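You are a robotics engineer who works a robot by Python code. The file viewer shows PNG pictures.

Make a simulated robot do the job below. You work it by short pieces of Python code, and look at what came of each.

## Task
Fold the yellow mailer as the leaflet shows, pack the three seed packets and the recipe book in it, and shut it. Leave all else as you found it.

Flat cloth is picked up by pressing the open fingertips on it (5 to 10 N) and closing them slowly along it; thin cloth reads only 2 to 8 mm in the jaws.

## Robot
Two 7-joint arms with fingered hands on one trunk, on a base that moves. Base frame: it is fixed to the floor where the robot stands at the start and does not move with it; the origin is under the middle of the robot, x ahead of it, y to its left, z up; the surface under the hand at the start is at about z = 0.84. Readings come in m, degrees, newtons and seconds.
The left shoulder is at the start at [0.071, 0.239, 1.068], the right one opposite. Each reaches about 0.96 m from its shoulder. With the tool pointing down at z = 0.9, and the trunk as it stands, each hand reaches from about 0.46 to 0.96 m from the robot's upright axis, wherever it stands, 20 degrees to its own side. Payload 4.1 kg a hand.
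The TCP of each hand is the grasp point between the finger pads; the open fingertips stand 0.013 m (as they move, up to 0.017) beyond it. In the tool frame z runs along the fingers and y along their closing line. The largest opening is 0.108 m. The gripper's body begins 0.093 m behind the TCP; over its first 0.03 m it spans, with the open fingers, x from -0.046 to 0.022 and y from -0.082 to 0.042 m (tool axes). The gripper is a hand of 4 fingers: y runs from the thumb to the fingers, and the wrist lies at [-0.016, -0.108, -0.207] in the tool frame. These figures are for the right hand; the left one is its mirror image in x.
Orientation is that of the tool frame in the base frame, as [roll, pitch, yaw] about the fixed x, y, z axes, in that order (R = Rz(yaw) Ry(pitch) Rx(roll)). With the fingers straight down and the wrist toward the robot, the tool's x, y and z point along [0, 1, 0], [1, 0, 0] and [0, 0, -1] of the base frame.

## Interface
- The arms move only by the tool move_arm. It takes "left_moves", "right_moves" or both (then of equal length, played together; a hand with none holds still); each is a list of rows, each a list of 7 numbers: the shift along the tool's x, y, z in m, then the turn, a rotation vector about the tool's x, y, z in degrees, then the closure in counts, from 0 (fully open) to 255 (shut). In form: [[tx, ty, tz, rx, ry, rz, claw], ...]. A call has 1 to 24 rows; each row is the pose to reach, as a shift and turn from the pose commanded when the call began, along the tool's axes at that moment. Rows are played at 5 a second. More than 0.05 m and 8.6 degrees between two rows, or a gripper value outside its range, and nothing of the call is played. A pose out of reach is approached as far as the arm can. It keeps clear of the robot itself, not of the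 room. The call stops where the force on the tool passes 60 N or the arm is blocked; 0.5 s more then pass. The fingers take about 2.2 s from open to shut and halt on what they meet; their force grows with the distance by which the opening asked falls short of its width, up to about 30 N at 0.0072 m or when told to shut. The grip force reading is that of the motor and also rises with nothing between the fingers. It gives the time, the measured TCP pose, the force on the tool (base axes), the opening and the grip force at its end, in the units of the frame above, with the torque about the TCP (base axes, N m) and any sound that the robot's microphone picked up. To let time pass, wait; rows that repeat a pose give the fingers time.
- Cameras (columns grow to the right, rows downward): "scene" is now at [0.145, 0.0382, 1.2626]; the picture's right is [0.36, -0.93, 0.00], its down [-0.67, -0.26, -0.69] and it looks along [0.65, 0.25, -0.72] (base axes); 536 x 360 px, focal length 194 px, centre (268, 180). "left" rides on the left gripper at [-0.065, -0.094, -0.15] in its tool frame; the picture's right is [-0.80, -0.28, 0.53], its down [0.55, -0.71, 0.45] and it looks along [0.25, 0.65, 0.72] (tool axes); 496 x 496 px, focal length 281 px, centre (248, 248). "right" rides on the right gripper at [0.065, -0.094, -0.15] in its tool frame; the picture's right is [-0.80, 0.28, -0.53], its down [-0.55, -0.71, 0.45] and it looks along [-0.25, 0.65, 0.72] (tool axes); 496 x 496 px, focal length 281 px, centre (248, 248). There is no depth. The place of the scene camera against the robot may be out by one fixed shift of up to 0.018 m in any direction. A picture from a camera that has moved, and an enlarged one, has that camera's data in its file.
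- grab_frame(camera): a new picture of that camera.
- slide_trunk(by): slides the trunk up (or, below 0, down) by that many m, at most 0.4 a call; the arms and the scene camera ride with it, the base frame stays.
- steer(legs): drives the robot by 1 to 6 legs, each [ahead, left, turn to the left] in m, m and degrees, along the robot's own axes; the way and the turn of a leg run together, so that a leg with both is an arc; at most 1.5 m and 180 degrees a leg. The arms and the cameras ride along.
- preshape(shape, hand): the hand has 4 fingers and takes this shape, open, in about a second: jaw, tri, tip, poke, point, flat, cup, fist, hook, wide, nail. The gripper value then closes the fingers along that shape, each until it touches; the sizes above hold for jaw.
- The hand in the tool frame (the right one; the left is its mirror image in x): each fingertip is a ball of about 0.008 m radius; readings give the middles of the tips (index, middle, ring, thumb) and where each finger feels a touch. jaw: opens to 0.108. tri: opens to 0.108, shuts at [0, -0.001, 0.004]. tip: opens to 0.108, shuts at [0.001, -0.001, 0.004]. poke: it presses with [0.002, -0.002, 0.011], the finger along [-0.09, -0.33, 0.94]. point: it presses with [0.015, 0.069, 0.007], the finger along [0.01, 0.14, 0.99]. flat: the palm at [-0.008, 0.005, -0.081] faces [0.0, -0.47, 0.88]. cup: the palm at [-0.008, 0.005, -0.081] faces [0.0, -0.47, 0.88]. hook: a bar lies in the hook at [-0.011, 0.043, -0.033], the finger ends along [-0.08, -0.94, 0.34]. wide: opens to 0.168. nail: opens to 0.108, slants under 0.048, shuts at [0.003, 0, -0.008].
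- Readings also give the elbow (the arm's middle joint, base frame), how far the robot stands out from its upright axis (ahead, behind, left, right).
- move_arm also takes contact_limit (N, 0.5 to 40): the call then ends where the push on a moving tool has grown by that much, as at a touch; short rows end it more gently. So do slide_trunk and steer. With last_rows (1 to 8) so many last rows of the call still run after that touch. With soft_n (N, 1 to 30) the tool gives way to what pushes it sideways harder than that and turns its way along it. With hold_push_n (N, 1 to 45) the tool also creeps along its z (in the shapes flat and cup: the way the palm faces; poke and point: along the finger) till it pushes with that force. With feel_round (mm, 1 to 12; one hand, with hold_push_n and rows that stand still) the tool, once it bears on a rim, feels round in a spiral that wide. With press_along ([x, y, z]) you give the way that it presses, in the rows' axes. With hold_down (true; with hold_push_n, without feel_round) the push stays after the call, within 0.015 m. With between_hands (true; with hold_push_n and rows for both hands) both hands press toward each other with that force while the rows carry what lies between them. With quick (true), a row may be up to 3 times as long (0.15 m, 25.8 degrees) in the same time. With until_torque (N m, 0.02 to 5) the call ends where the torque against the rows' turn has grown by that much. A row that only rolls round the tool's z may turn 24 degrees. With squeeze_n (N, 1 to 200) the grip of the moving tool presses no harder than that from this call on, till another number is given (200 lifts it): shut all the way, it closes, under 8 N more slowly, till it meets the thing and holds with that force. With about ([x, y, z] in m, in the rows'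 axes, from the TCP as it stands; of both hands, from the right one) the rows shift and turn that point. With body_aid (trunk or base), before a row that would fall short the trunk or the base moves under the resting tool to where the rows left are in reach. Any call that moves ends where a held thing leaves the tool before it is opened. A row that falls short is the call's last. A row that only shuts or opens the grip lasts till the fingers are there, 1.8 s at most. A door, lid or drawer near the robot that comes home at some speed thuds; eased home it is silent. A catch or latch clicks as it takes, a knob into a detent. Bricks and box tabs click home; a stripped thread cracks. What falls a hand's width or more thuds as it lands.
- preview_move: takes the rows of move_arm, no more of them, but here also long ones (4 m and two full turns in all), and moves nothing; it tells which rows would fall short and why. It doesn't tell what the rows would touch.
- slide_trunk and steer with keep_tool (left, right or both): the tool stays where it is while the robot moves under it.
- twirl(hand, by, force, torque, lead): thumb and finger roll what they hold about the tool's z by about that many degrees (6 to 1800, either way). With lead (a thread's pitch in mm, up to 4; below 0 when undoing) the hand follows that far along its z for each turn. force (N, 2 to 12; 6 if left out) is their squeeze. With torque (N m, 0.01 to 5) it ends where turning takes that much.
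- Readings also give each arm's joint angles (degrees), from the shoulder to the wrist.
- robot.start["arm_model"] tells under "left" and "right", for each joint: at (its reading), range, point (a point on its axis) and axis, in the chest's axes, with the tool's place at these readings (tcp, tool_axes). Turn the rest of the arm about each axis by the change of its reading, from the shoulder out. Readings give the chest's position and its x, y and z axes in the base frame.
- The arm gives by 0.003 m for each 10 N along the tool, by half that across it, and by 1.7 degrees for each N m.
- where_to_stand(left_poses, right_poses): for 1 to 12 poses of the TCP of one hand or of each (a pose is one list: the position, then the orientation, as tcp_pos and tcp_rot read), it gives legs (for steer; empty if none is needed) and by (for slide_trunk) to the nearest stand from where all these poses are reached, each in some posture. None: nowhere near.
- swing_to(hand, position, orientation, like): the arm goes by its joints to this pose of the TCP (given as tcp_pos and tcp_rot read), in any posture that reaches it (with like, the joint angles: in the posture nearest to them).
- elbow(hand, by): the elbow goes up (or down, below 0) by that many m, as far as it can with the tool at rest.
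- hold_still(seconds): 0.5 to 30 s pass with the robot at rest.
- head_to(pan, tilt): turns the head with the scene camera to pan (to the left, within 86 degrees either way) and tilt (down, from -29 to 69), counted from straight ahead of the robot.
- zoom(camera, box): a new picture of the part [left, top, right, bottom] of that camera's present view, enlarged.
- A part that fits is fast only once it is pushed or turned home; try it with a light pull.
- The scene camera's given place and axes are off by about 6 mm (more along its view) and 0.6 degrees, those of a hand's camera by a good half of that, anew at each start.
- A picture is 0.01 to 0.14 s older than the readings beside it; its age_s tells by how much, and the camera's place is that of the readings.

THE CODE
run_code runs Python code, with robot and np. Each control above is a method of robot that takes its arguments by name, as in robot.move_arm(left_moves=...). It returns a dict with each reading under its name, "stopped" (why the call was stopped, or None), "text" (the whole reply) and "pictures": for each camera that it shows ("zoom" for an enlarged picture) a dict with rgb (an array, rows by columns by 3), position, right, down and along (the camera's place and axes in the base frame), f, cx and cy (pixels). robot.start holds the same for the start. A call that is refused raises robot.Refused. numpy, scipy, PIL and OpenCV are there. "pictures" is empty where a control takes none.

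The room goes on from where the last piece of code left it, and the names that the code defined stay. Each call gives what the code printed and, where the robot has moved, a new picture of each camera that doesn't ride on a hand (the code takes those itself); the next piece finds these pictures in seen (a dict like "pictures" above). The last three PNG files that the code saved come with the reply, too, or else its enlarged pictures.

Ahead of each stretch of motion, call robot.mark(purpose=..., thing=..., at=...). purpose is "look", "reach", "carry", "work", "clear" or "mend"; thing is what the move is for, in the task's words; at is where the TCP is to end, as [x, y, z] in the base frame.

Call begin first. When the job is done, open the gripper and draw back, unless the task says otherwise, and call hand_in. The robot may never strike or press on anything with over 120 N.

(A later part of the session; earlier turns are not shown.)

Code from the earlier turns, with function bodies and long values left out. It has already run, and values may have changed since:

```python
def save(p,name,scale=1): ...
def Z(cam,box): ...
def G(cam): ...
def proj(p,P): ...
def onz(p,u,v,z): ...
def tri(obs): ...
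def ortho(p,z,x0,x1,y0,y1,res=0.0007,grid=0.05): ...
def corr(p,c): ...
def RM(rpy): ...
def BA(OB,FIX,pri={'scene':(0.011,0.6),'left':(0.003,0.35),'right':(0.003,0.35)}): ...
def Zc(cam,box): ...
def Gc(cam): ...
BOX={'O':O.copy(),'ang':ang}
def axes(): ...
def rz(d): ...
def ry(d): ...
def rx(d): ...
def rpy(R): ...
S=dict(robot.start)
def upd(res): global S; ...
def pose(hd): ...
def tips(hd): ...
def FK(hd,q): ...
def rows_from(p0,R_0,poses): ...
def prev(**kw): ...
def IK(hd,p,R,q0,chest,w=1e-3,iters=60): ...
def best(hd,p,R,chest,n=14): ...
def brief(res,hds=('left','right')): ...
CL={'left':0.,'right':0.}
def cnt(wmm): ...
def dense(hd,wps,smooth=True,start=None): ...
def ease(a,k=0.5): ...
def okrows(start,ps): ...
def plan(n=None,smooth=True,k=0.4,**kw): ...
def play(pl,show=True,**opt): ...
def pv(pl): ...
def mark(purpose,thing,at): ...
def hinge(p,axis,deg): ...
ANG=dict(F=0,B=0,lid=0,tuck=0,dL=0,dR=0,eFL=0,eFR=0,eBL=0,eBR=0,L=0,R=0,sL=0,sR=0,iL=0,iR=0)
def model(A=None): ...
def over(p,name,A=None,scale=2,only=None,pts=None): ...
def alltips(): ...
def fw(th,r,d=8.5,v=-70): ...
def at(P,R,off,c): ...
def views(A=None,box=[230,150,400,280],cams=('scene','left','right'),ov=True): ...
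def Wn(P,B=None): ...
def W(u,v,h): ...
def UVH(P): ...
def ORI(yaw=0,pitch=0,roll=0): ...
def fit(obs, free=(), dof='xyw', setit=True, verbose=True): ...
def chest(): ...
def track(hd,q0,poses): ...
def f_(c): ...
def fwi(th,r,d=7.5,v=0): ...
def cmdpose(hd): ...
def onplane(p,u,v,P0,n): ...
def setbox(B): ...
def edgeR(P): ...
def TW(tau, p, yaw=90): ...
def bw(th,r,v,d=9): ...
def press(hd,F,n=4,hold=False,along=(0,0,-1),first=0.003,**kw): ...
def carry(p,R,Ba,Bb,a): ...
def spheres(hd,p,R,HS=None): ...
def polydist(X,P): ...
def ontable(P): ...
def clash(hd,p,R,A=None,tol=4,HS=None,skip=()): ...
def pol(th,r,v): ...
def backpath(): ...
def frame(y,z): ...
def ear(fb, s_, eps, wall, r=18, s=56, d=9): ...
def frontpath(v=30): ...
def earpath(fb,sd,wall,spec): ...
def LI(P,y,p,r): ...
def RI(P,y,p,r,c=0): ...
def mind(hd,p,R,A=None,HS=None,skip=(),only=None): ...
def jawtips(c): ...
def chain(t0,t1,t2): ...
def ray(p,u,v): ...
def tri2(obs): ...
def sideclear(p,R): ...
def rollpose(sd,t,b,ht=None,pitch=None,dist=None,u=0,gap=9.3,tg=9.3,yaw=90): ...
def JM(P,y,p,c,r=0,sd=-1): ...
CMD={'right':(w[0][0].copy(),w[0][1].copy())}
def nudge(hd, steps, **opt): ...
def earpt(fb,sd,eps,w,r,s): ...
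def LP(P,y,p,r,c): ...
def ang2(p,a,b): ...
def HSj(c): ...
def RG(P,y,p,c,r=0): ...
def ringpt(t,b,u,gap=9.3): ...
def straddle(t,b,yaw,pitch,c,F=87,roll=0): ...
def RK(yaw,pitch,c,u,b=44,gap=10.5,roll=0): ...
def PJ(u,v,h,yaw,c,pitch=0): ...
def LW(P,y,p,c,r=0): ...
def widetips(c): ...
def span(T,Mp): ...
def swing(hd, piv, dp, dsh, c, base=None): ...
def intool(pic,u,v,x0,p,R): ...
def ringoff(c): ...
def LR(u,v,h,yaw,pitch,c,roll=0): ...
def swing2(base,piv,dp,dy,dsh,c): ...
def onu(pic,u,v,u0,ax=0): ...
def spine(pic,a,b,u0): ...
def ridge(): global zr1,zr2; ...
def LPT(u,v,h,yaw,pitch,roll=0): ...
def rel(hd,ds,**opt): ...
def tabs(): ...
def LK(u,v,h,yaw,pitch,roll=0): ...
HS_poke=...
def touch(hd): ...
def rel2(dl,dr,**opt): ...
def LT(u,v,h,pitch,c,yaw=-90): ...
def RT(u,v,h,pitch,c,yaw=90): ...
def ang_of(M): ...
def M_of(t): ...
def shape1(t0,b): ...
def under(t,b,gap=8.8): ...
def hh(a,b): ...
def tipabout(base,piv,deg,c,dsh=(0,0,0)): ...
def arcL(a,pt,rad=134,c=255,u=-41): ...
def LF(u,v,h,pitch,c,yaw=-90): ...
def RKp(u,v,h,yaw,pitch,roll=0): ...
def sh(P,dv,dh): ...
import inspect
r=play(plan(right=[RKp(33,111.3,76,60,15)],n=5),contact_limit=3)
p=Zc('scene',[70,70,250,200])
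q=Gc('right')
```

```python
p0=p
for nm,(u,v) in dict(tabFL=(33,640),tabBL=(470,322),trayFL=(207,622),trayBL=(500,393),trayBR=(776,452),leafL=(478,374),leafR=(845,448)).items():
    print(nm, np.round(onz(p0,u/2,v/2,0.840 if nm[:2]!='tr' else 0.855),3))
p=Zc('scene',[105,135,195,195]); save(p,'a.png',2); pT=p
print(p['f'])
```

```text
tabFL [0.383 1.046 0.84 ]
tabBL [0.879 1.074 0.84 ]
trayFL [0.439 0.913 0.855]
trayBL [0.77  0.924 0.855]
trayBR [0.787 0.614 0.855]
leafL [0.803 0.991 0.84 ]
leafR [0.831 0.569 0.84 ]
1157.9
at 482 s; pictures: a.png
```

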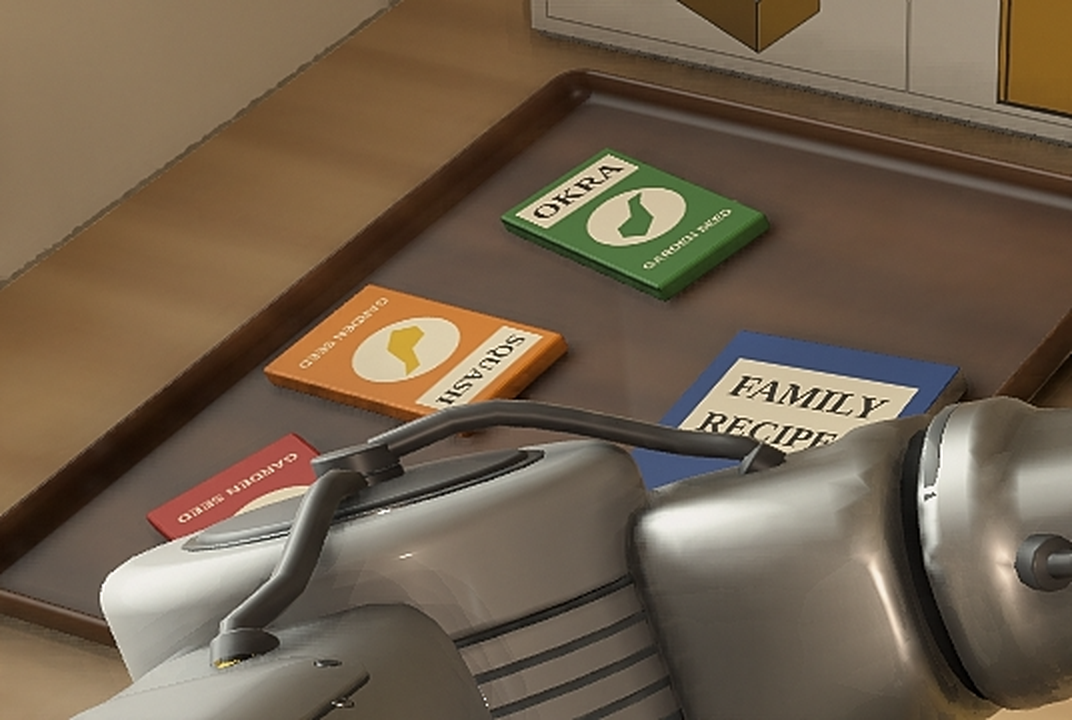

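```python
for nm,pts in dict(green=[(608,149),(768,216),(665,286),(501,217)],orange=[(370,284),(566,334),(265,367)],red=[(298,432),(147,514)],book=[(745,329),(961,365)]).items():
    P=np.array([onz(pT,u/2,v/2,0.853 if nm!='book' else 0.857) for u,v in pts])
    print(nm,np.round(P,3).tolist(), np.round(np.linalg.norm(np.diff(np.vstack([P,P[:1]]),axis=0),axis=1),4))
from scipy.spatial.transform import Rotation as Rot
def rpy(R): return np.round(Rot.from_matrix(R).as_euler('xyz',degrees=True),1).tolist()
print(rpy(ORI(0,0,0)), rpy(ORI(-90,0,0)), rpy(ORI(30,0,0)))
for poses in ([[0.71,0.83,0.86]+rpy(ORI(0,0,0)),[0.5,0.82,0.86]+rpy(ORI(0,0,0))],
              [[0.71,0.83,0.86]+rpy(ORI(0,0,0)),[0.5,0.82,0.86]+rpy(ORI(0,0,0)),[0.61,-0.05,0.87]+rpy(ORI(0,0,0))],
              [[0.71,0.83,0.86]+rpy(ORI(0,0,0)),[0.5,0.82,0.86]+rpy(ORI(0,0,0)),[0.61,-0.05,0.87]+rpy(ORI(-60,0,0))]):
    print(robot.where_to_stand(left_poses=poses)['text'])
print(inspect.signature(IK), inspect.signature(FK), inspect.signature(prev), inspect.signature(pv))
```

```text
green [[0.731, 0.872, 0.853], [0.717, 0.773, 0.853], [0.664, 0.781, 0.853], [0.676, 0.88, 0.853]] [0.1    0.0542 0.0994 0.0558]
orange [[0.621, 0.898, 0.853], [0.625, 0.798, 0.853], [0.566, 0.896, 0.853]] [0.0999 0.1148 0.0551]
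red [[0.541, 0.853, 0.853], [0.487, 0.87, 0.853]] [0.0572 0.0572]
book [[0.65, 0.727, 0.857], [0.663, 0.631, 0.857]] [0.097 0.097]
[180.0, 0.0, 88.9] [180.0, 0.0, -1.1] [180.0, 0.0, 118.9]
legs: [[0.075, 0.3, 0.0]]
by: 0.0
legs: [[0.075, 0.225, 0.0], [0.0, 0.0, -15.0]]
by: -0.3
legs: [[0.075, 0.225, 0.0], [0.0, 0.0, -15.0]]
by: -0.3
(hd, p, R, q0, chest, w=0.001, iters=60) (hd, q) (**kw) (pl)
at 482 s; pictures: scene
```

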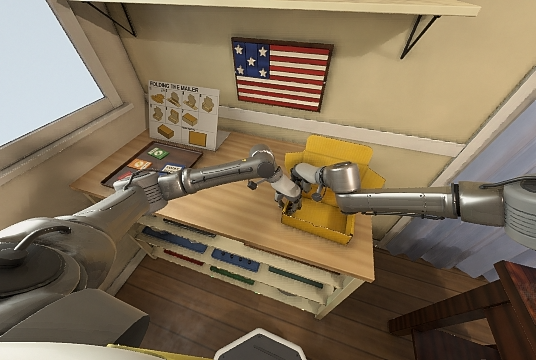

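```python
M=model(ANG)
for k in ('lid','tuck','dL','dR','B','F'):
    print(k, np.round([UVH(x) for x in M[k]],1).tolist())
print(len(HS_poke)); print(np.round(np.array(HS_poke,dtype=object)[:3].tolist() if False else 0))
for s in HS_poke: print(s)
print(S.keys() if isinstance(S,dict) else S)
```

```text
lid [[84396.0, -107380.8, 72994.8], [94533.1, -107185.4, 225157.4], [90330.4, 110774.1, 225157.4], [80193.4, 110578.7, 72994.8]]
tuck [[94460.3, -101685.8, 225656.2], [97850.4, -101620.4, 276543.4], [98542.0, -96106.0, 288516.9], [98595.8, -85102.9, 292508.0], [95241.4, 88864.7, 292508.0], [94763.5, 99857.5, 288516.9], [93859.8, 105341.1, 276543.4], [90469.7, 105275.8, 225656.2]]
dL [[80459.3, 110583.8, 76985.9], [80416.7, 126585.9, 80977.1], [80886.6, 143598.2, 92950.5], [81954.8, 160621.9, 113904.1], [83446.4, 174653.3, 140345.4], [87135.7, 174724.4, 195722.6], [90031.3, 110768.3, 220667.3]]
dR [[84661.9, -107375.7, 76985.9], [81111.8, -122906.4, 81251.2], [77855.0, -139397.9, 93516.0], [75196.4, -155877.8, 114760.9], [73618.9, -169437.8, 141442.1], [77308.1, -169366.6, 196819.3], [94233.9, -107191.1, 220667.3]]
B [[79631.3, -115474.2, -841.5], [84483.8, -115380.6, 71997.0], [79972.7, 118575.9, 71997.0], [75120.2, 118482.3, -841.5]]
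F [[-76349.4, -117981.7, -841.5], [-82227.6, -118095.0, 70918.1], [-84280.7, -11614.8, 70918.1], [-83575.4, -1599.4, 59954.8], [-84666.3, 8381.5, 70918.1], [-86719.4, 114861.7, 70918.1], [-80841.2, 114975.0, -841.5]]
21
0
('ixtip', (2, -1, 3.5), 7.5)
('ixDIP', (4, 8, -16), 9.5)
('ixPIP', (5, 18, -41), 10)
('thMCP', (-5, -42, -56), 15)
('thIP', (-5, -12, -35), 11)
('thbase', (0, -42, -78), 20)
('thCMC', (0, -35, -100), 18)
('ixMCP', (4, 27, -86), 11)
('mdMCP', (-14, 27, -88), 11)
('mdPIP', (-12, 35, -40), 10)
('mdDIP', (-10, 12, -33), 9)
('rgMCP', (-33, 22, -92), 11)
('rgPIP', (-30, 30, -47), 10)
('rgDIP', (-28, 8, -41), 9)
('palm1', (0, 5, -110), 22)
('palm2', (-28, 5, -110), 22)
('palm3', (0, -25, -130), 24)
('palm4', (-26, -25, -130), 24)
('flange', (-16, -62, -148), 38)
('wrist', (-16, -108, -207), 55)
('cam', (65, -94, -150), 28)
dict_keys(['stopped', 'text', 't', 'left_tcp_pos', 'left_tcp_rot', 'left_wrist_force', 'left_torque', 'left_width', 'left_grasp_force', 'left_shape', 'left_fingertips', 'left_joint angles', 'left_elbow', 'right_tcp_pos', 'right_tcp_rot', 'right_wrist_force', 'right_torque', 'right_width', 'right_grasp_force', 'right_shape', 'right_fingertips', 'right_joint angles', 'right_elbow', 'trunk travel left (down, up)', 'robot x, y, heading', 'stands out', 'chest position', 'chest axes', 'head pan, tilt', 'pictures', 'arm_model', "left joints allow a turn about the tool's z of", "right joints allow a turn about the tool's z of", 'left_mean force', 'left_still pressing with', 'left_touch', 'right_mean force', 'right_touch', 'stopped in row 5 (right hand)', 'right_still pressing with', 'the right forearm leant on something, up to 32 N', 'stops so far', 'stopped in row 17 (right hand)', 'the right forearm leant on something, up to 15 N', 'the right forearm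 leant on something, up to 7 N', 'stopped in row 9 (right hand)', 'stopped in row 8 (right hand)', 'stopped in row 6 (left hand)', 'stopped in row 3 (left hand)', 'stopped in row 5 (left hand)', 'heard', 'stopped in row 4 (right hand)', 'stopped in row 3 (right hand)'])
at 482 s; pictures: none, as the robot has not moved
```

```python
wp=[RKp(30,108,105,60,15),RKp(10,60,150,55,22),RKp(-10,-80,185,38,45),RKp(5,-215,190,20,70)]
pl=plan(right=wp,n=18)
print(type(pl), (pl.keys() if isinstance(pl,dict) else len(pl)))
pv(pl)
import dis
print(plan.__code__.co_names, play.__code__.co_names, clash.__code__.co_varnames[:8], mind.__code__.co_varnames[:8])
print(wp[0])
```

```text
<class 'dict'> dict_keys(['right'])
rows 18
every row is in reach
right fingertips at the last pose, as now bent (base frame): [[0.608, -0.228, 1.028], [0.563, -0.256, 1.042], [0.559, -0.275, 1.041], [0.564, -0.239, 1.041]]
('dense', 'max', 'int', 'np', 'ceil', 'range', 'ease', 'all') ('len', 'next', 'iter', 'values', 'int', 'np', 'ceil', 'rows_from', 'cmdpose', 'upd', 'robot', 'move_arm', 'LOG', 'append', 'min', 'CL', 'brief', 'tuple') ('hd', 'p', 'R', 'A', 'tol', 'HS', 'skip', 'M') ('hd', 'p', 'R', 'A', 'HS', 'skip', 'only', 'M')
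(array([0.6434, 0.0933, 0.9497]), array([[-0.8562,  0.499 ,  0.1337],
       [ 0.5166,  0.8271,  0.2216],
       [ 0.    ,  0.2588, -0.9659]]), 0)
at 482 s; pictures: scene
```

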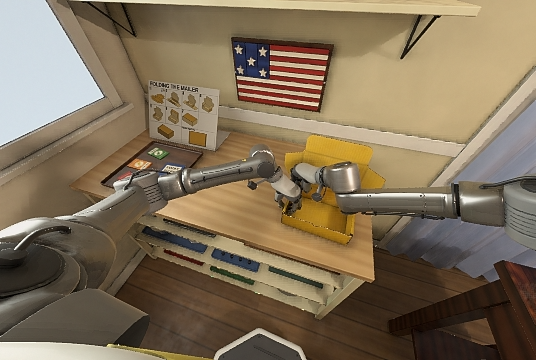

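```python
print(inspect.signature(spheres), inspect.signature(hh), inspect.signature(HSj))
pL,RL=pose('left')
SL=spheres('left',pL,RL,HSj(255))
p0_,R0_=pose('right')
print('now',hh(spheres('right',p0_,R0_,HS_poke),SL))
for i,(p_,R_,c_) in enumerate(pl['right']):
    print(i,np.round(UVH(p_)),mind('right',p_,R_,ANG,HS_poke),hh(spheres('right',p_,R_,HS_poke),SL))
```

```text
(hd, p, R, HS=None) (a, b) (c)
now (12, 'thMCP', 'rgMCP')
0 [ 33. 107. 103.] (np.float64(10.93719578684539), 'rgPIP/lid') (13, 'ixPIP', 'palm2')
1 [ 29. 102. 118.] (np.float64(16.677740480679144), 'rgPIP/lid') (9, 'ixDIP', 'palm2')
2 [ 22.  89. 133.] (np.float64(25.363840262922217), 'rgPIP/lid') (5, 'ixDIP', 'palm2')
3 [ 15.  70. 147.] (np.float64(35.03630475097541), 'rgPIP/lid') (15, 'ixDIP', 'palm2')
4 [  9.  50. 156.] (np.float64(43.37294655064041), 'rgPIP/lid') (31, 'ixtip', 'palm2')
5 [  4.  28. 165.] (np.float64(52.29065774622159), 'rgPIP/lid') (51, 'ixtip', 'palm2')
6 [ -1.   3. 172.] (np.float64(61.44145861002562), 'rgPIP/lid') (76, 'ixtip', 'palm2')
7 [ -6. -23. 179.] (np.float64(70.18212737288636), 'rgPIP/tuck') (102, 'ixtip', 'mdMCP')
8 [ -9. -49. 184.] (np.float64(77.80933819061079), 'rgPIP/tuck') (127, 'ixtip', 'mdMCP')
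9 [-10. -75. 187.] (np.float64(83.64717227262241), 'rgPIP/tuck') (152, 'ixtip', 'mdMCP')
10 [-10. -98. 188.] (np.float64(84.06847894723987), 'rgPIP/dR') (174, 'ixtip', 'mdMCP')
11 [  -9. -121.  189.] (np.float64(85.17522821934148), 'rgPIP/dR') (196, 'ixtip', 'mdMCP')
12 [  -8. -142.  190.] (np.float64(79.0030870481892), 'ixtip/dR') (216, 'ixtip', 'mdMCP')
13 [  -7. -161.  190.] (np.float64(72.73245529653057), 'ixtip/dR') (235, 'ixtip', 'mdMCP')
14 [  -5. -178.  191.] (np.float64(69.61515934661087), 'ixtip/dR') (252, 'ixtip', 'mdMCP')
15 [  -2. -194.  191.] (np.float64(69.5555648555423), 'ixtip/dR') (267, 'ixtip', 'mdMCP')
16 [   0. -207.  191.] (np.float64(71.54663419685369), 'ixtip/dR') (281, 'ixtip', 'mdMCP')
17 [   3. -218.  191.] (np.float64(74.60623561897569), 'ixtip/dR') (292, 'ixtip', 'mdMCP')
at 482 s; pictures: none, as the robot has not moved
```

```python
wp=[RKp(34,107,108,60,15),RKp(32,60,152,56,20),RKp(8,-80,185,38,45),RKp(5,-215,190,20,70)]
pl=plan(right=wp,n=17)
ds=[(round(mind('right',p_,R_,ANG,HS_poke)[0]),hh(spheres('right',p_,R_,HS_poke),SL)[0]) for p_,R_,c_ in pl['right']]
print(ds)
if min(min(d) for d in ds)>=7:
    mark('clear','left inner wall of the mailer',wp[-1][0])
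    r=play(pl)
    views(ANG,[220,125,400,275],ov=True)
```

```text
[(8, 15), (10, 15), (13, 19), (16, 34), (22, 50), (30, 69), (40, 92), (51, 116), (60, 141), (67, 164), (71, 187), (69, 208), (64, 229), (62, 248), (64, 264), (69, 279), (75, 292)]
t 486.0 stopped: None
right uvh [   0.  -220.9  186.4] rpy [109.8, -0.1, 108.5] F [-0.6, -1.3, 0.0] T [0.0, -0.02, 0.03] w 0.0001 g 0.2 q [-5, 6, 2, 104, -61, 21, 72]
   tips [[2.5, -217.8, 186.4], [-44.0, -247.4, 199.8], [-47.0, -265.9, 198.6], [-42.0, -229.0, 198.9]]
  > left_touch: [[-0.0096, 0.0067, 0.003], [0.0101, 0.0055, 0.002], [0.0269, 0.005, -0.0021], [-0.0011, -0.0043, 0.0006]]
  > right joints allow a turn about the tool's z of: [70.0, -240.0]
  > stops so far: 1
at 486 s; pictures: scene, a.png, b.png, c.png
```

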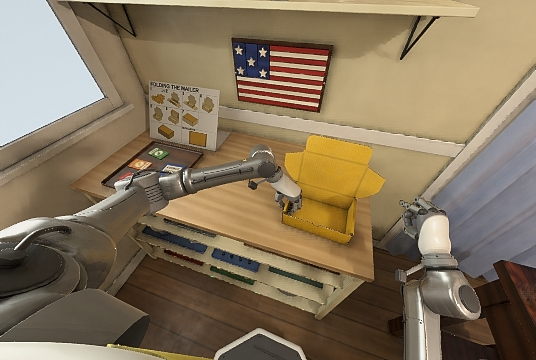

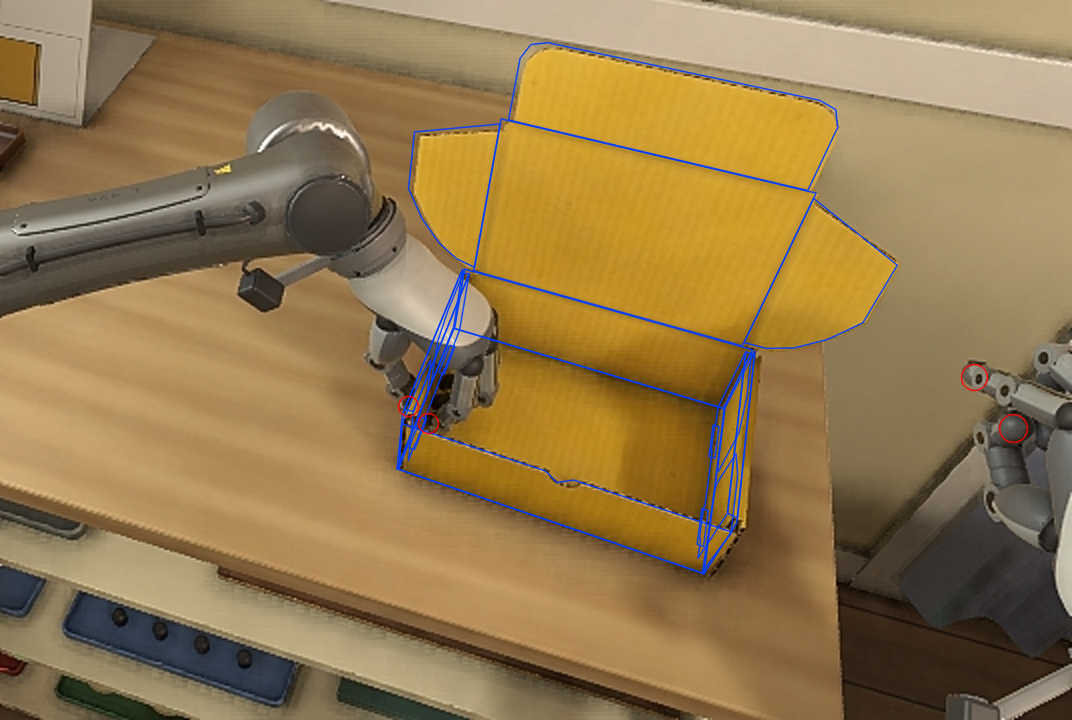

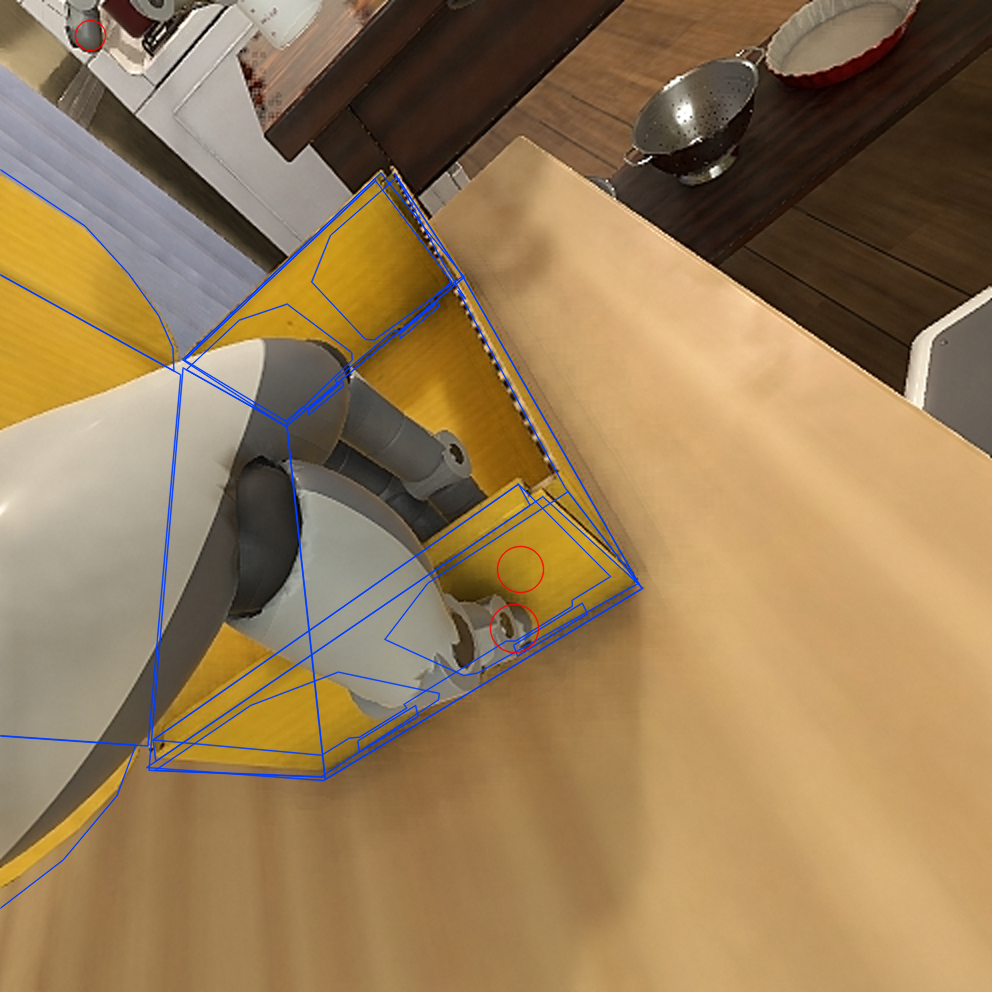

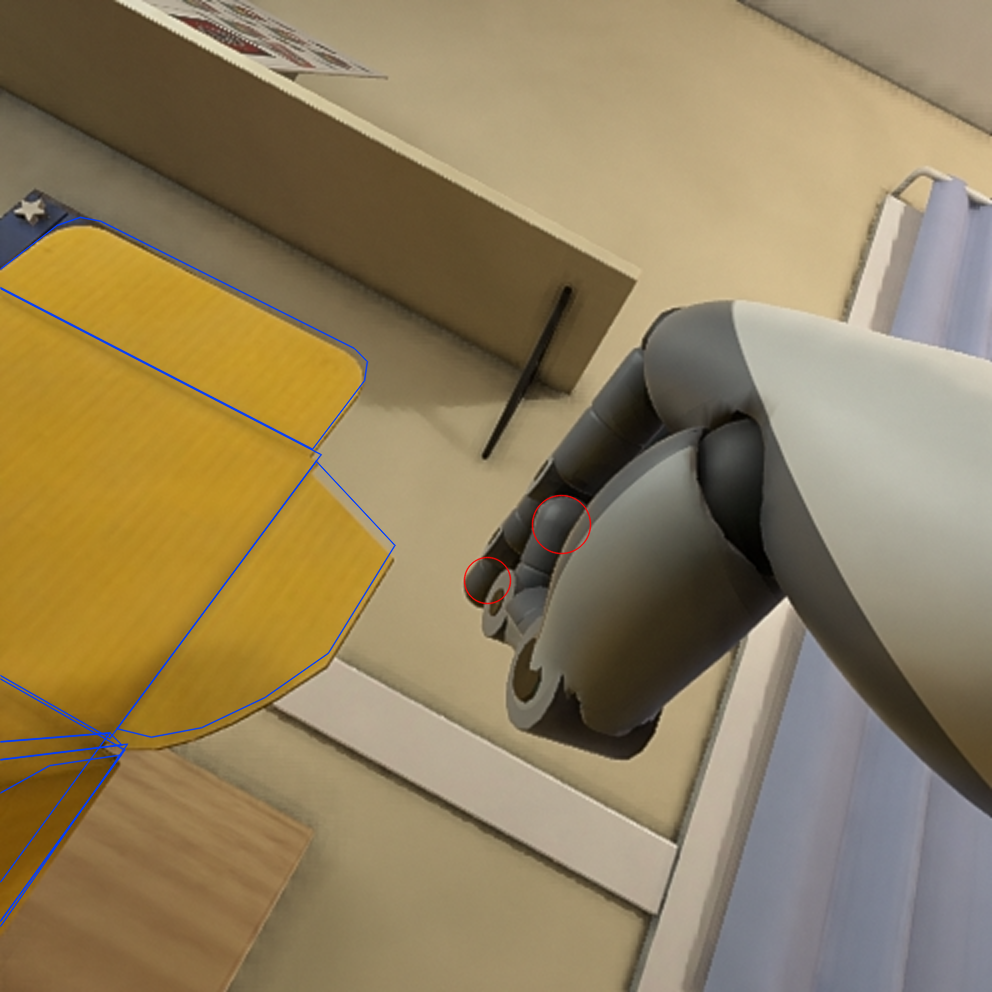

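```python
q0=np.array(S['left_joint angles'],float)
def ORw(yaw,pitch=0,roll=0):  # world yaw
    return ORI(yaw+1.1,pitch,roll)
for by in (0.28,0.33,0.38):
    ch=np.array([0.0059,0.0007+by,1.2914])
    for nm,p_,yw in (('book',[0.59,0.67,0.853],-82),('green',[0.697,0.826,0.855],-8),('orange',[0.595,0.847,0.855],2),('red',[0.5,0.815,0.855],-17),('boxb',[0.61,by-0.01,0.855],-90),('boxp',[0.61,by-0.01,0.87],0)):
        try:
            o=IK('left',np.array(p_),ORw(yw),q0,ch)
            print(by,nm,[np.round(x,3) if not isinstance(x,tuple) else x for x in o] if isinstance(o,tuple) else np.round(o))
        except Exception as e: print('err',e); break
print([ (j['range']) for j in robot.start['arm_model']['left']['joints']] if 'joints' in robot.start['arm_model']['left'] else robot.start['arm_model']['left'])
```

```text
0.28 book [array([ 31.566,  59.852, -37.277,  84.772, 101.427, -67.805, -68.973]), np.float64(0.0), array([0.26 , 0.822, 1.142]), np.float64(47.195)]
0.28 green [array([ 29.024,  56.034, -30.499,  71.296,  63.296, -45.5  ,   0.16 ]), np.float64(0.0), array([0.257, 0.81 , 1.119]), np.float64(69.296)]
0.28 orange [array([  9.233,  63.544, -22.672,  92.025,  49.188, -44.558,  23.551]), np.float64(0.0), array([0.149, 0.853, 1.12 ]), np.float64(51.975)]
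0.28 red [array([ -5.403,  74.699, -21.035, 106.332,  62.688, -33.51 ,   6.692]), np.float64(0.0), array([0.08 , 0.885, 1.18 ]), np.float64(37.668)]
0.28 boxb [array([ 47.231,  25.911, -53.826,  88.618,  73.351, -63.321, -34.614]), np.float64(0.0), array([0.382, 0.62 , 1.075]), np.float64(48.911)]
0.28 boxp [array([ 30.723,   8.521, -49.124,  96.591,  -2.01 , -87.948,  58.183]), np.float64(0.0), array([0.294, 0.532, 0.974]), np.float64(27.052)]
0.33 book [array([ 31.776,  57.734, -38.741,  90.522,  96.942, -65.296, -61.498]), np.float64(0.0), array([0.265, 0.863, 1.132]), np.float64(49.704)]
0.33 green [array([ 27.419,  54.363, -31.184,  78.57 ,  54.894, -47.265,  10.039]), np.float64(0.0), array([0.252, 0.855, 1.105]), np.float64(65.43)]
0.33 orange [array([  8.653,  60.344, -22.84 ,  97.967,  41.3  , -49.132,  30.461]), np.float64(0.0), array([0.148, 0.892, 1.101]), np.float64(46.033)]
0.33 red [array([ -5.404,  70.721, -21.34 , 112.088,  51.435, -38.217,  16.115]), np.float64(0.0), array([0.078, 0.926, 1.155]), np.float64(31.912)]
0.33 boxb [array([ 47.231,  25.911, -53.826,  88.618,  73.351, -63.321, -34.614]), np.float64(0.0), array([0.382, 0.67 , 1.075]), np.float64(48.911)]
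0.33 boxp [array([ 30.723,   8.521, -49.124,  96.591,  -2.01 , -87.948,  58.183]), np.float64(0.0), array([0.294, 0.582, 0.974]), np.float64(27.052)]
0.38 book [array([ 32.527,  54.878, -40.535,  94.919,  91.92 , -63.553, -54.239]), np.float64(0.0), array([0.274, 0.9  , 1.12 ]), np.float64(49.081)]
0.38 green [array([ 26.683,  51.607, -31.641,  83.963,  47.428, -50.227,  17.606]), np.float64(0.0), array([0.253, 0.893, 1.09 ]), np.float64(60.037)]
0.38 orange [array([  9.014,  56.652, -23.893, 102.814,  34.608, -54.175,  35.804]), np.float64(0.0), array([0.152, 0.928, 1.081]), np.float64(41.186)]
0.38 red [array([ -4.172,  66.305, -22.92 , 116.92 ,  42.446, -43.891,  23.083]), np.float64(0.0), array([0.081, 0.964, 1.127]), np.float64(27.08)]
0.38 boxb [array([ 47.231,  25.911, -53.826,  88.618,  73.351, -63.321, -34.614]), np.float64(0.0), array([0.382, 0.72 , 1.075]), np.float64(48.911)]
0.38 boxp [array([ 30.723,   8.521, -49.124,  96.591,  -2.01 , -87.948,  58.183]), np.float64(0.0), array([0.294, 0.632, 0.974]), np.float64(27.052)]
{'at': [1.74, 83.99, 38.05, 128.26, 87.32, -95.15, 34.89], 'range': [[-66.0, 170.0], [-23.0, 147.0], [-147.0, 147.0], [2.0, 144.0], [-164.0, 164.0], [-115.0, 115.0], [-172.0, 172.0]], 'point': [[0.0663, 0.1632, 0.0009], [0.067, 0.2368, 0.0011], [0.0684, 0.351, -0.0106], [0.0959, 0.6194, -0.0179], [0.1741, 0.5847, 0.0517], [0.3373, 0.5097, 0.2012], [0.3707, 0.5099, 0.1575]], 'axis': [[0.001, -0.9546, -0.2977], [0.9994, -0.009, 0.0324], [-0.0123, -0.9947, 0.1021], [0.6407, -0.0863, -0.7629], [-0.5952, 0.572, -0.5645], [-0.4546, -0.8189, -0.3504], [-0.6065, -0.0035, 0.7951]], 'slides': [False, False, False, False, False, False, False], 'tcp': [0.4468, 0.4944, -0.0051], 'tool_axes': [[-0.0002, 1.0, 0.0042], [1.0, 0.0002, 0.0059], [0.0059, 0.0042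, -1.0]]}
at 486 s; pictures: none, as the robot has not moved
```

```python
pL0,RL0=pose('left')
mark('carry','yellow mailer (slide it nearer the tray)',pL0+np.array([0,0.28,0]))
r=robot.steer(legs=[[0.0,0.28,0.0]])
upd(r); brief(r)
print(r['robot x, y, heading'], r['chest position'])
pL1,RL1=pose('left'); print(pL1-pL0)
print(BOX)
```

```text
t 488.6 stopped: None
left uvh [-42.7 392.   35.3] rpy [-178.5, -0.2, -1.7] F [0.2, 0.3, 2.6] T [-0.04, 0.02, 0.02] w 0.0108 g 30.2 q [41, 41, -50, 104, 78, -67, -37]
   tips [[-52.6, 381.4, 32.1], [-33.1, 381.7, 33.5], [-15.6, 380.3, 36.9], [-43.5, 401.1, 34.5]]
right uvh [ -6.3  59.4 186.2] rpy [109.7, -0.1, 108.2] F [-0.2, -0.2, -0.4] T [0.01, 0.0, -0.01] w 0.0001 g 0.1 q [-5, 6, 2, 104, -61, 21, 72]
   tips [[-3.8, 62.5, 186.2], [-50.4, 33.1, 199.5], [-53.5, 14.6, 198.3], [-48.4, 51.5, 198.6]]
  > left_touch: [[-0.0102, 0.006, 0.0027], [0.0086, 0.0061, 0.0015], [0.0268, 0.0052, -0.0023], [-0.0008, -0.002, 0.0017]]
  > stops so far: 1
[-0.0, 0.2832, -0.1] [0.0036, 0.2811, 1.2922]
[0.0031 0.2782 0.0006]
{'O': array([ 0.6096, -0.0121,  0.8415]), 'ang': np.float64(-0.01927944970234005), 'R': array([[ 0.9998,  0.0193,  0.    ],
       [-0.0193,  0.9998,  0.    ],
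       [ 0.    ,  0.    ,  1.    ]])}
at 489 s; pictures: scene
```

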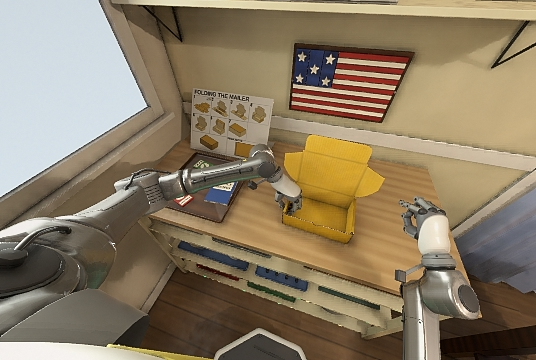

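```python
print(CMD['left'][0], pose('left')[0], CMD['right'][0], pose('right')[0], type(CMD['left']), len(CMD['left']))
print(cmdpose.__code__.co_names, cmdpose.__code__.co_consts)
BOX['O']=BOX['O']+np.array([0.003,0.278,0])
pb=Zc('scene',[250,125,400,255]); over(pb,'a.png',ANG)
pT=Zc('scene',[160,140,260,230]); save(pT,'b.png',2)
```

```text
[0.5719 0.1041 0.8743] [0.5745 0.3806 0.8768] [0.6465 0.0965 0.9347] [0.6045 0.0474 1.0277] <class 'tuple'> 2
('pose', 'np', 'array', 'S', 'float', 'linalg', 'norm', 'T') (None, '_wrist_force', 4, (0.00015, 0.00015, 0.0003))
at 489 s; pictures: a.png, b.png
```

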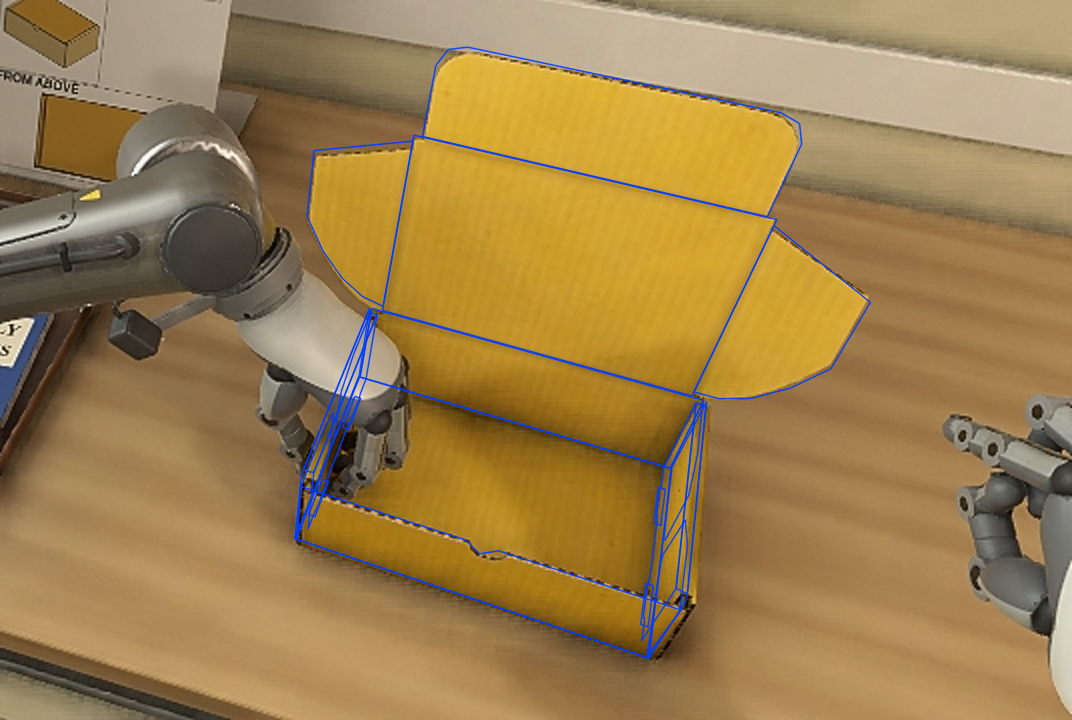

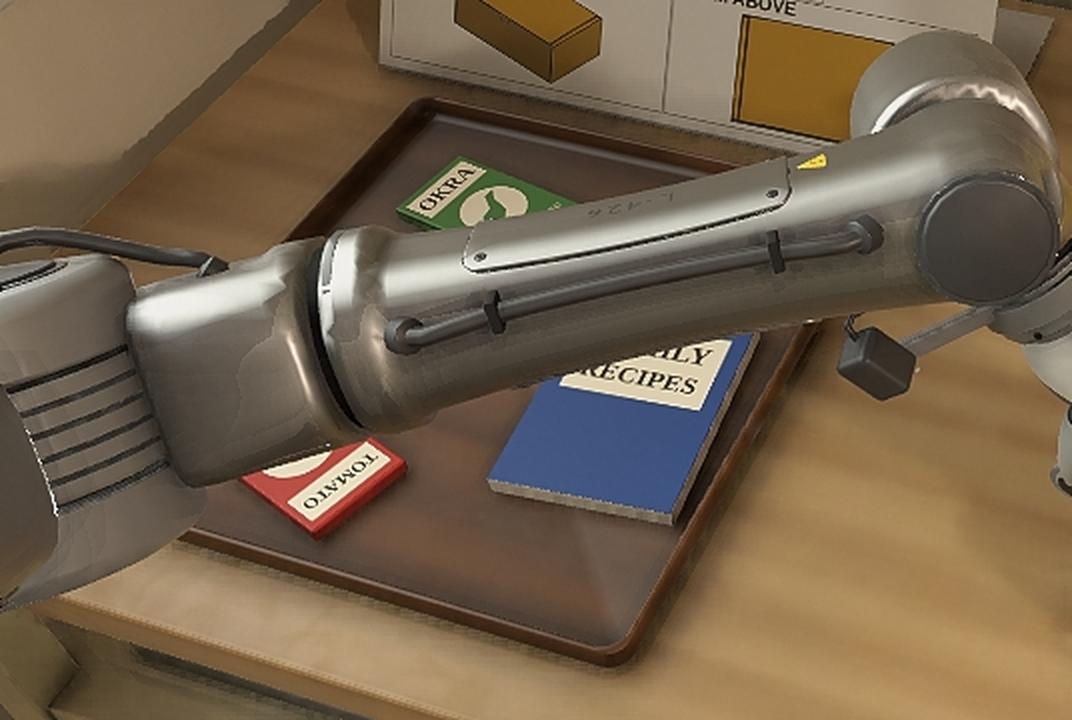

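```python
pOld=p
print(tri2([(pOld,608,149),(pT,459,156)]), tri2([(pOld,501,217),(pT,397,210)]))
print(tri2([(pOld,580,70),(pT,422,98)]))
pT2=Zc('scene',[198,178,243,228]); save(pT2,'a.png',2)
```

```text
[0.7326 0.8742 0.8518] [0.6743 0.8778 0.8549]
[0.7783 0.9338 0.8487]
at 489 s; pictures: a.png
```

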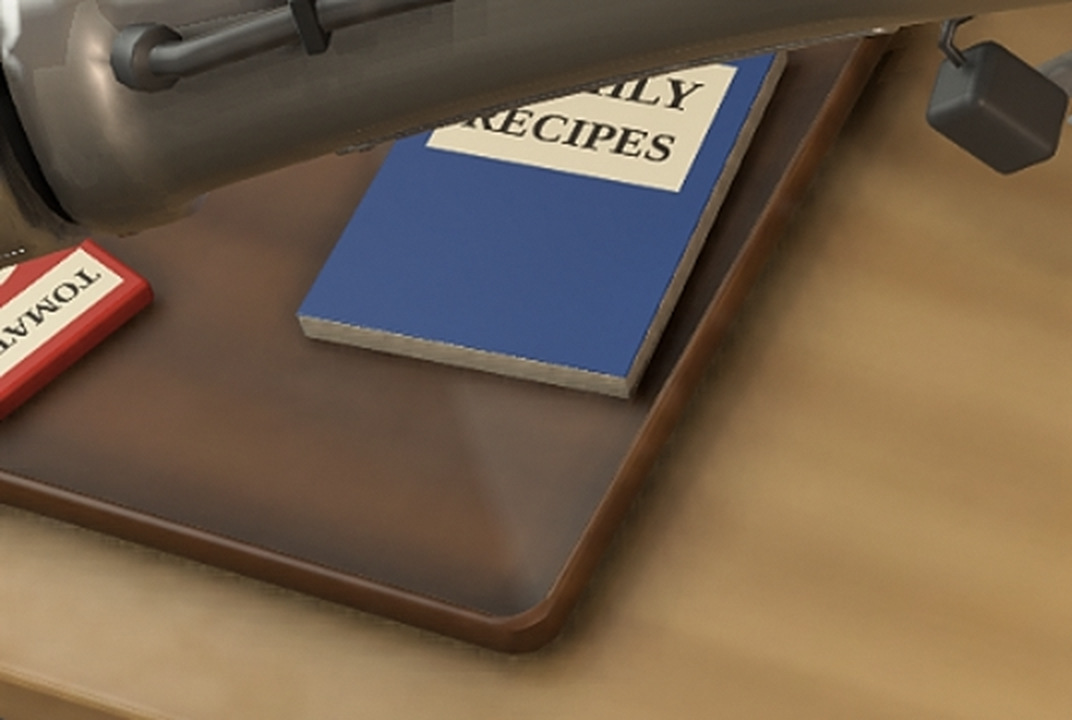

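```python
def oz(p,u,v,z): return onz(p,u/2,v/2,z)
for zt in (0.853,0.856):
    a=oz(pT2,298,316,zt); b=oz(pT2,628,377,zt); c=oz(pT2,777,52,zt)
    d=oz(pOld,745,329,zt); e=oz(pOld,961,365,zt)
    print(zt,a,b,c,d,e,'w',np.linalg.norm(a-b),'L',np.linalg.norm(a-d),np.linalg.norm(b-e),'yaw',np.degrees(np.arctan2(*(c-b)[1::-1])),np.degrees(np.arctan2(*(a-b)[1::-1]))-90)
    for t in (0.008,0.010,0.012):
        print(t, np.round(np.array(proj(pT2,b-[0,0,t]))*2), np.round(np.array(proj(pT2,a-[0,0,t]))*2))
for z in (0.848,0.852,0.856):
    print('rim inner top',z,oz(pT2,645,425,z),oz(pT2,760,215,z),oz(pT2,862,40,z))
print('rim outer bottom',oz(pT2,665,432,0.840),oz(pT2,782,222,0.84),oz(pT2,520,652,0.84))
```

```text
0.853 [0.5191 0.7137 0.853 ] [0.5329 0.6153 0.853 ] [0.6601 0.6324 0.853 ] [0.6533 0.7315 0.853 ] [0.6664 0.6348 0.853 ] w 0.09931876543842726 L 0.1353677662244885 0.13491964653349842 yaw 7.660167189568376 7.9732757685083016
0.008 [632. 394.] [304. 333.]
0.01 [633. 398.] [306. 338.]
0.012 [634. 403.] [308. 342.]
0.856 [0.5174 0.7117 0.856 ] [0.5311 0.6138 0.856 ] [0.6576 0.6308 0.856 ] [0.6509 0.7281 0.856 ] [0.664  0.6319 0.856 ] w 0.09884864264629056 L 0.13456277588650975 0.13409983079095225 yaw 7.660167189568366 7.973275768508273
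0.008 [632. 394.] [304. 333.]
0.01 [633. 398.] [306. 338.]
0.012 [634. 403.] [308. 342.]
rim inner top 0.848 [0.523  0.6054 0.848 ] [0.6025 0.6099 0.848 ] [0.6782 0.6123 0.848 ]
rim inner top 0.852 [0.5206 0.6035 0.852 ] [0.5996 0.608  0.852 ] [0.6748 0.6104 0.852 ]
rim inner top 0.856 [0.5183 0.6016 0.856 ] [0.5968 0.606  0.856 ] [0.6715 0.6084 0.856 ]
rim outer bottom [0.5275 0.6028 0.84  ] [0.6081 0.6064 0.84  ] [0.4514 0.6051 0.84  ]
at 489 s; pictures: none, as the robot has not moved
```

```python
for c in (0,60,120,255):
    print(c,[(s[0],tuple(np.round(s[1]).astype(int).tolist()),s[2]) for s in HSj(c) if s[0][:2] in ('th','ix','md')])
for c in (0,30,60,90,120,150): print(c,jawtips(c))
print(cnt(70),cnt(55),cnt(35))
print(robot.start['text'][:3000])
```

```text
0 [('thtip', (-7, -61, 2), 7.5), ('thIP', (-7, -56, -22), 11), ('thMCP', (-5, -49, -56), 14), ('thbase', (0, -42, -78), 20), ('thCMC', (0, -35, -100), 18), ('ixtip', (9, 61, 3), 7), ('mdtip', (-10, 61, 3), 7), ('ixDIP', (8, 55, -16), 9.5), ('mdDIP', (-11, 55, -16), 9.5), ('ixPIP', (7, 46, -41), 10), ('mdPIP', (-12, 46, -41), 10), ('ixMCP', (4, 27, -86), 11), ('mdMCP', (-14, 27, -88), 11)]
60 [('thtip', (-5, -49, 2), 7.5), ('thIP', (-7, -46, -22), 11), ('thMCP', (-5, -44, -56), 14), ('thbase', (0, -40, -78), 20), ('thCMC', (0, -35, -100), 18), ('ixtip', (9, 48, 3), 7), ('mdtip', (-10, 48, 3), 7), ('ixDIP', (8, 45, -16), 9.5), ('mdDIP', (-11, 45, -16), 9.5), ('ixPIP', (7, 42, -41), 10), ('mdPIP', (-12, 42, -41), 10), ('ixMCP', (4, 27, -86), 11), ('mdMCP', (-14, 27, -88), 11)]
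120 [('thtip', (-3, -37, 2), 7.5), ('thIP', (-7, -36, -22), 11), ('thMCP', (-5, -39, -56), 14), ('thbase', (0, -38, -78), 20), ('thCMC', (0, -35, -100), 18), ('ixtip', (9, 36, 3), 7), ('mdtip', (-10, 36, 3), 7), ('ixDIP', (8, 35, -16), 9.5), ('mdDIP', (-11, 35, -16), 9.5), ('ixPIP', (7, 38, -41), 10), ('mdPIP', (-12, 38, -41), 10), ('ixMCP', (4, 27, -86), 11), ('mdMCP', (-14, 27, -88), 11)]
255 [('thtip', (1, -9, 2), 7.5), ('thIP', (-7, -14, -22), 11), ('thMCP', (-5, -27, -56), 14), ('thbase', (0, -34, -78), 20), ('thCMC', (0, -35, -100), 18), ('ixtip', (9, 7, 3), 7), ('mdtip', (-10, 7, 3), 7), ('ixDIP', (8, 13, -16), 9.5), ('mdDIP', (-11, 13, -16), 9.5), ('ixPIP', (7, 28, -41), 10), ('mdPIP', (-12, 28, -41), 10), ('ixMCP', (4, 27, -86), 11), ('mdMCP', (-14, 27, -88), 11)]
0 (array([-0.01 ,  0.062,  0.004]), array([-0.007, -0.061,  0.002]))
30 (array([-0.01  ,  0.0556,  0.004 ]), array([-0.0061, -0.0549,  0.0021]))
60 (array([-0.01  ,  0.0493,  0.004 ]), array([-0.0051, -0.0488,  0.0022]))
90 (array([-0.01  ,  0.0429,  0.004 ]), array([-0.0042, -0.0426,  0.0024]))
120 (array([-0.01  ,  0.0366,  0.004 ]), array([-0.0032, -0.0365,  0.0025]))
150 (array([-0.01  ,  0.0302,  0.004 ]), array([-0.0023, -0.0304,  0.0026]))
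89.72222222222223 125.13888888888887 172.36111111111111
t: 0.0
left_tcp_pos: [0.4548, 0.4986, 1.057]
left_tcp_rot: [-179.9, 0.0, 90.1]
left_wrist_force: [0.2, 0.0, 0.2]
left_torque: [-0.01, 0.01, -0.03]
left_width: 0.1076
left_grasp_force: 0.0
left_shape: jaw
left_fingertips: [[-0.0083, 0.0614, 0.0044], [0.0102, 0.0609, 0.0027], [0.0279, 0.0618, 0.0003], [0.0075, -0.0606, 0.0019]]
left_joint angles: [1.7, 84.0, 38.1, 128.3, 87.3, -95.2, 34.9]
left_elbow: [0.0991, 0.6228, 1.0469]
right_tcp_pos: [0.6112, 0.1106, 1.0487]
right_tcp_rot: [-179.8, 0.1, 90.0]
right_wrist_force: [0.1, -0.4, 0.4]
right_torque: [-0.01, 0.01, 0.0]
right_width: 0.1079
right_grasp_force: 0.1
right_shape: jaw
right_fingertips: [[0.0092, 0.0605, 0.004], [-0.0103, 0.0623, 0.0039], [-0.0277, 0.0623, 0.0004], [-0.0069, -0.0611, 0.002]]
right_joint angles: [104.8, 27.1, -63.9, 80.6, -111.0, 93.8, -106.9]
right_elbow: [0.4579, -0.2359, 1.2096]
trunk travel left (down, up): [-0.575, 0.365]
robot x, y, heading: [0.0019, -0.0004, -0.1]
stands out: [0.694, 0.289, 0.698, 0.314]
chest position: [0.0032, 0.0026, 1.0676]
chest axes: [[1.0, 0.0, -0.0034], [0.0, 1.0, -0.0023], [0.0034, 0.0023, 1.0]]
head pan, tilt: [21.3, 45.8]
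at 489 s; pictures: none, as the robot has not moved
```

```python
from PIL import Image
sp=robot.start['pictures']
print(sp.keys())
save(sp['left'],'a.png',2)
im=Image.fromarray(sp['scene']['rgb']); im.resize((1608,1080),Image.LANCZOS).save('b.png')
```

```text
dict_keys(['scene', 'right', 'left'])
at 489 s; pictures: a.png, b.png
```

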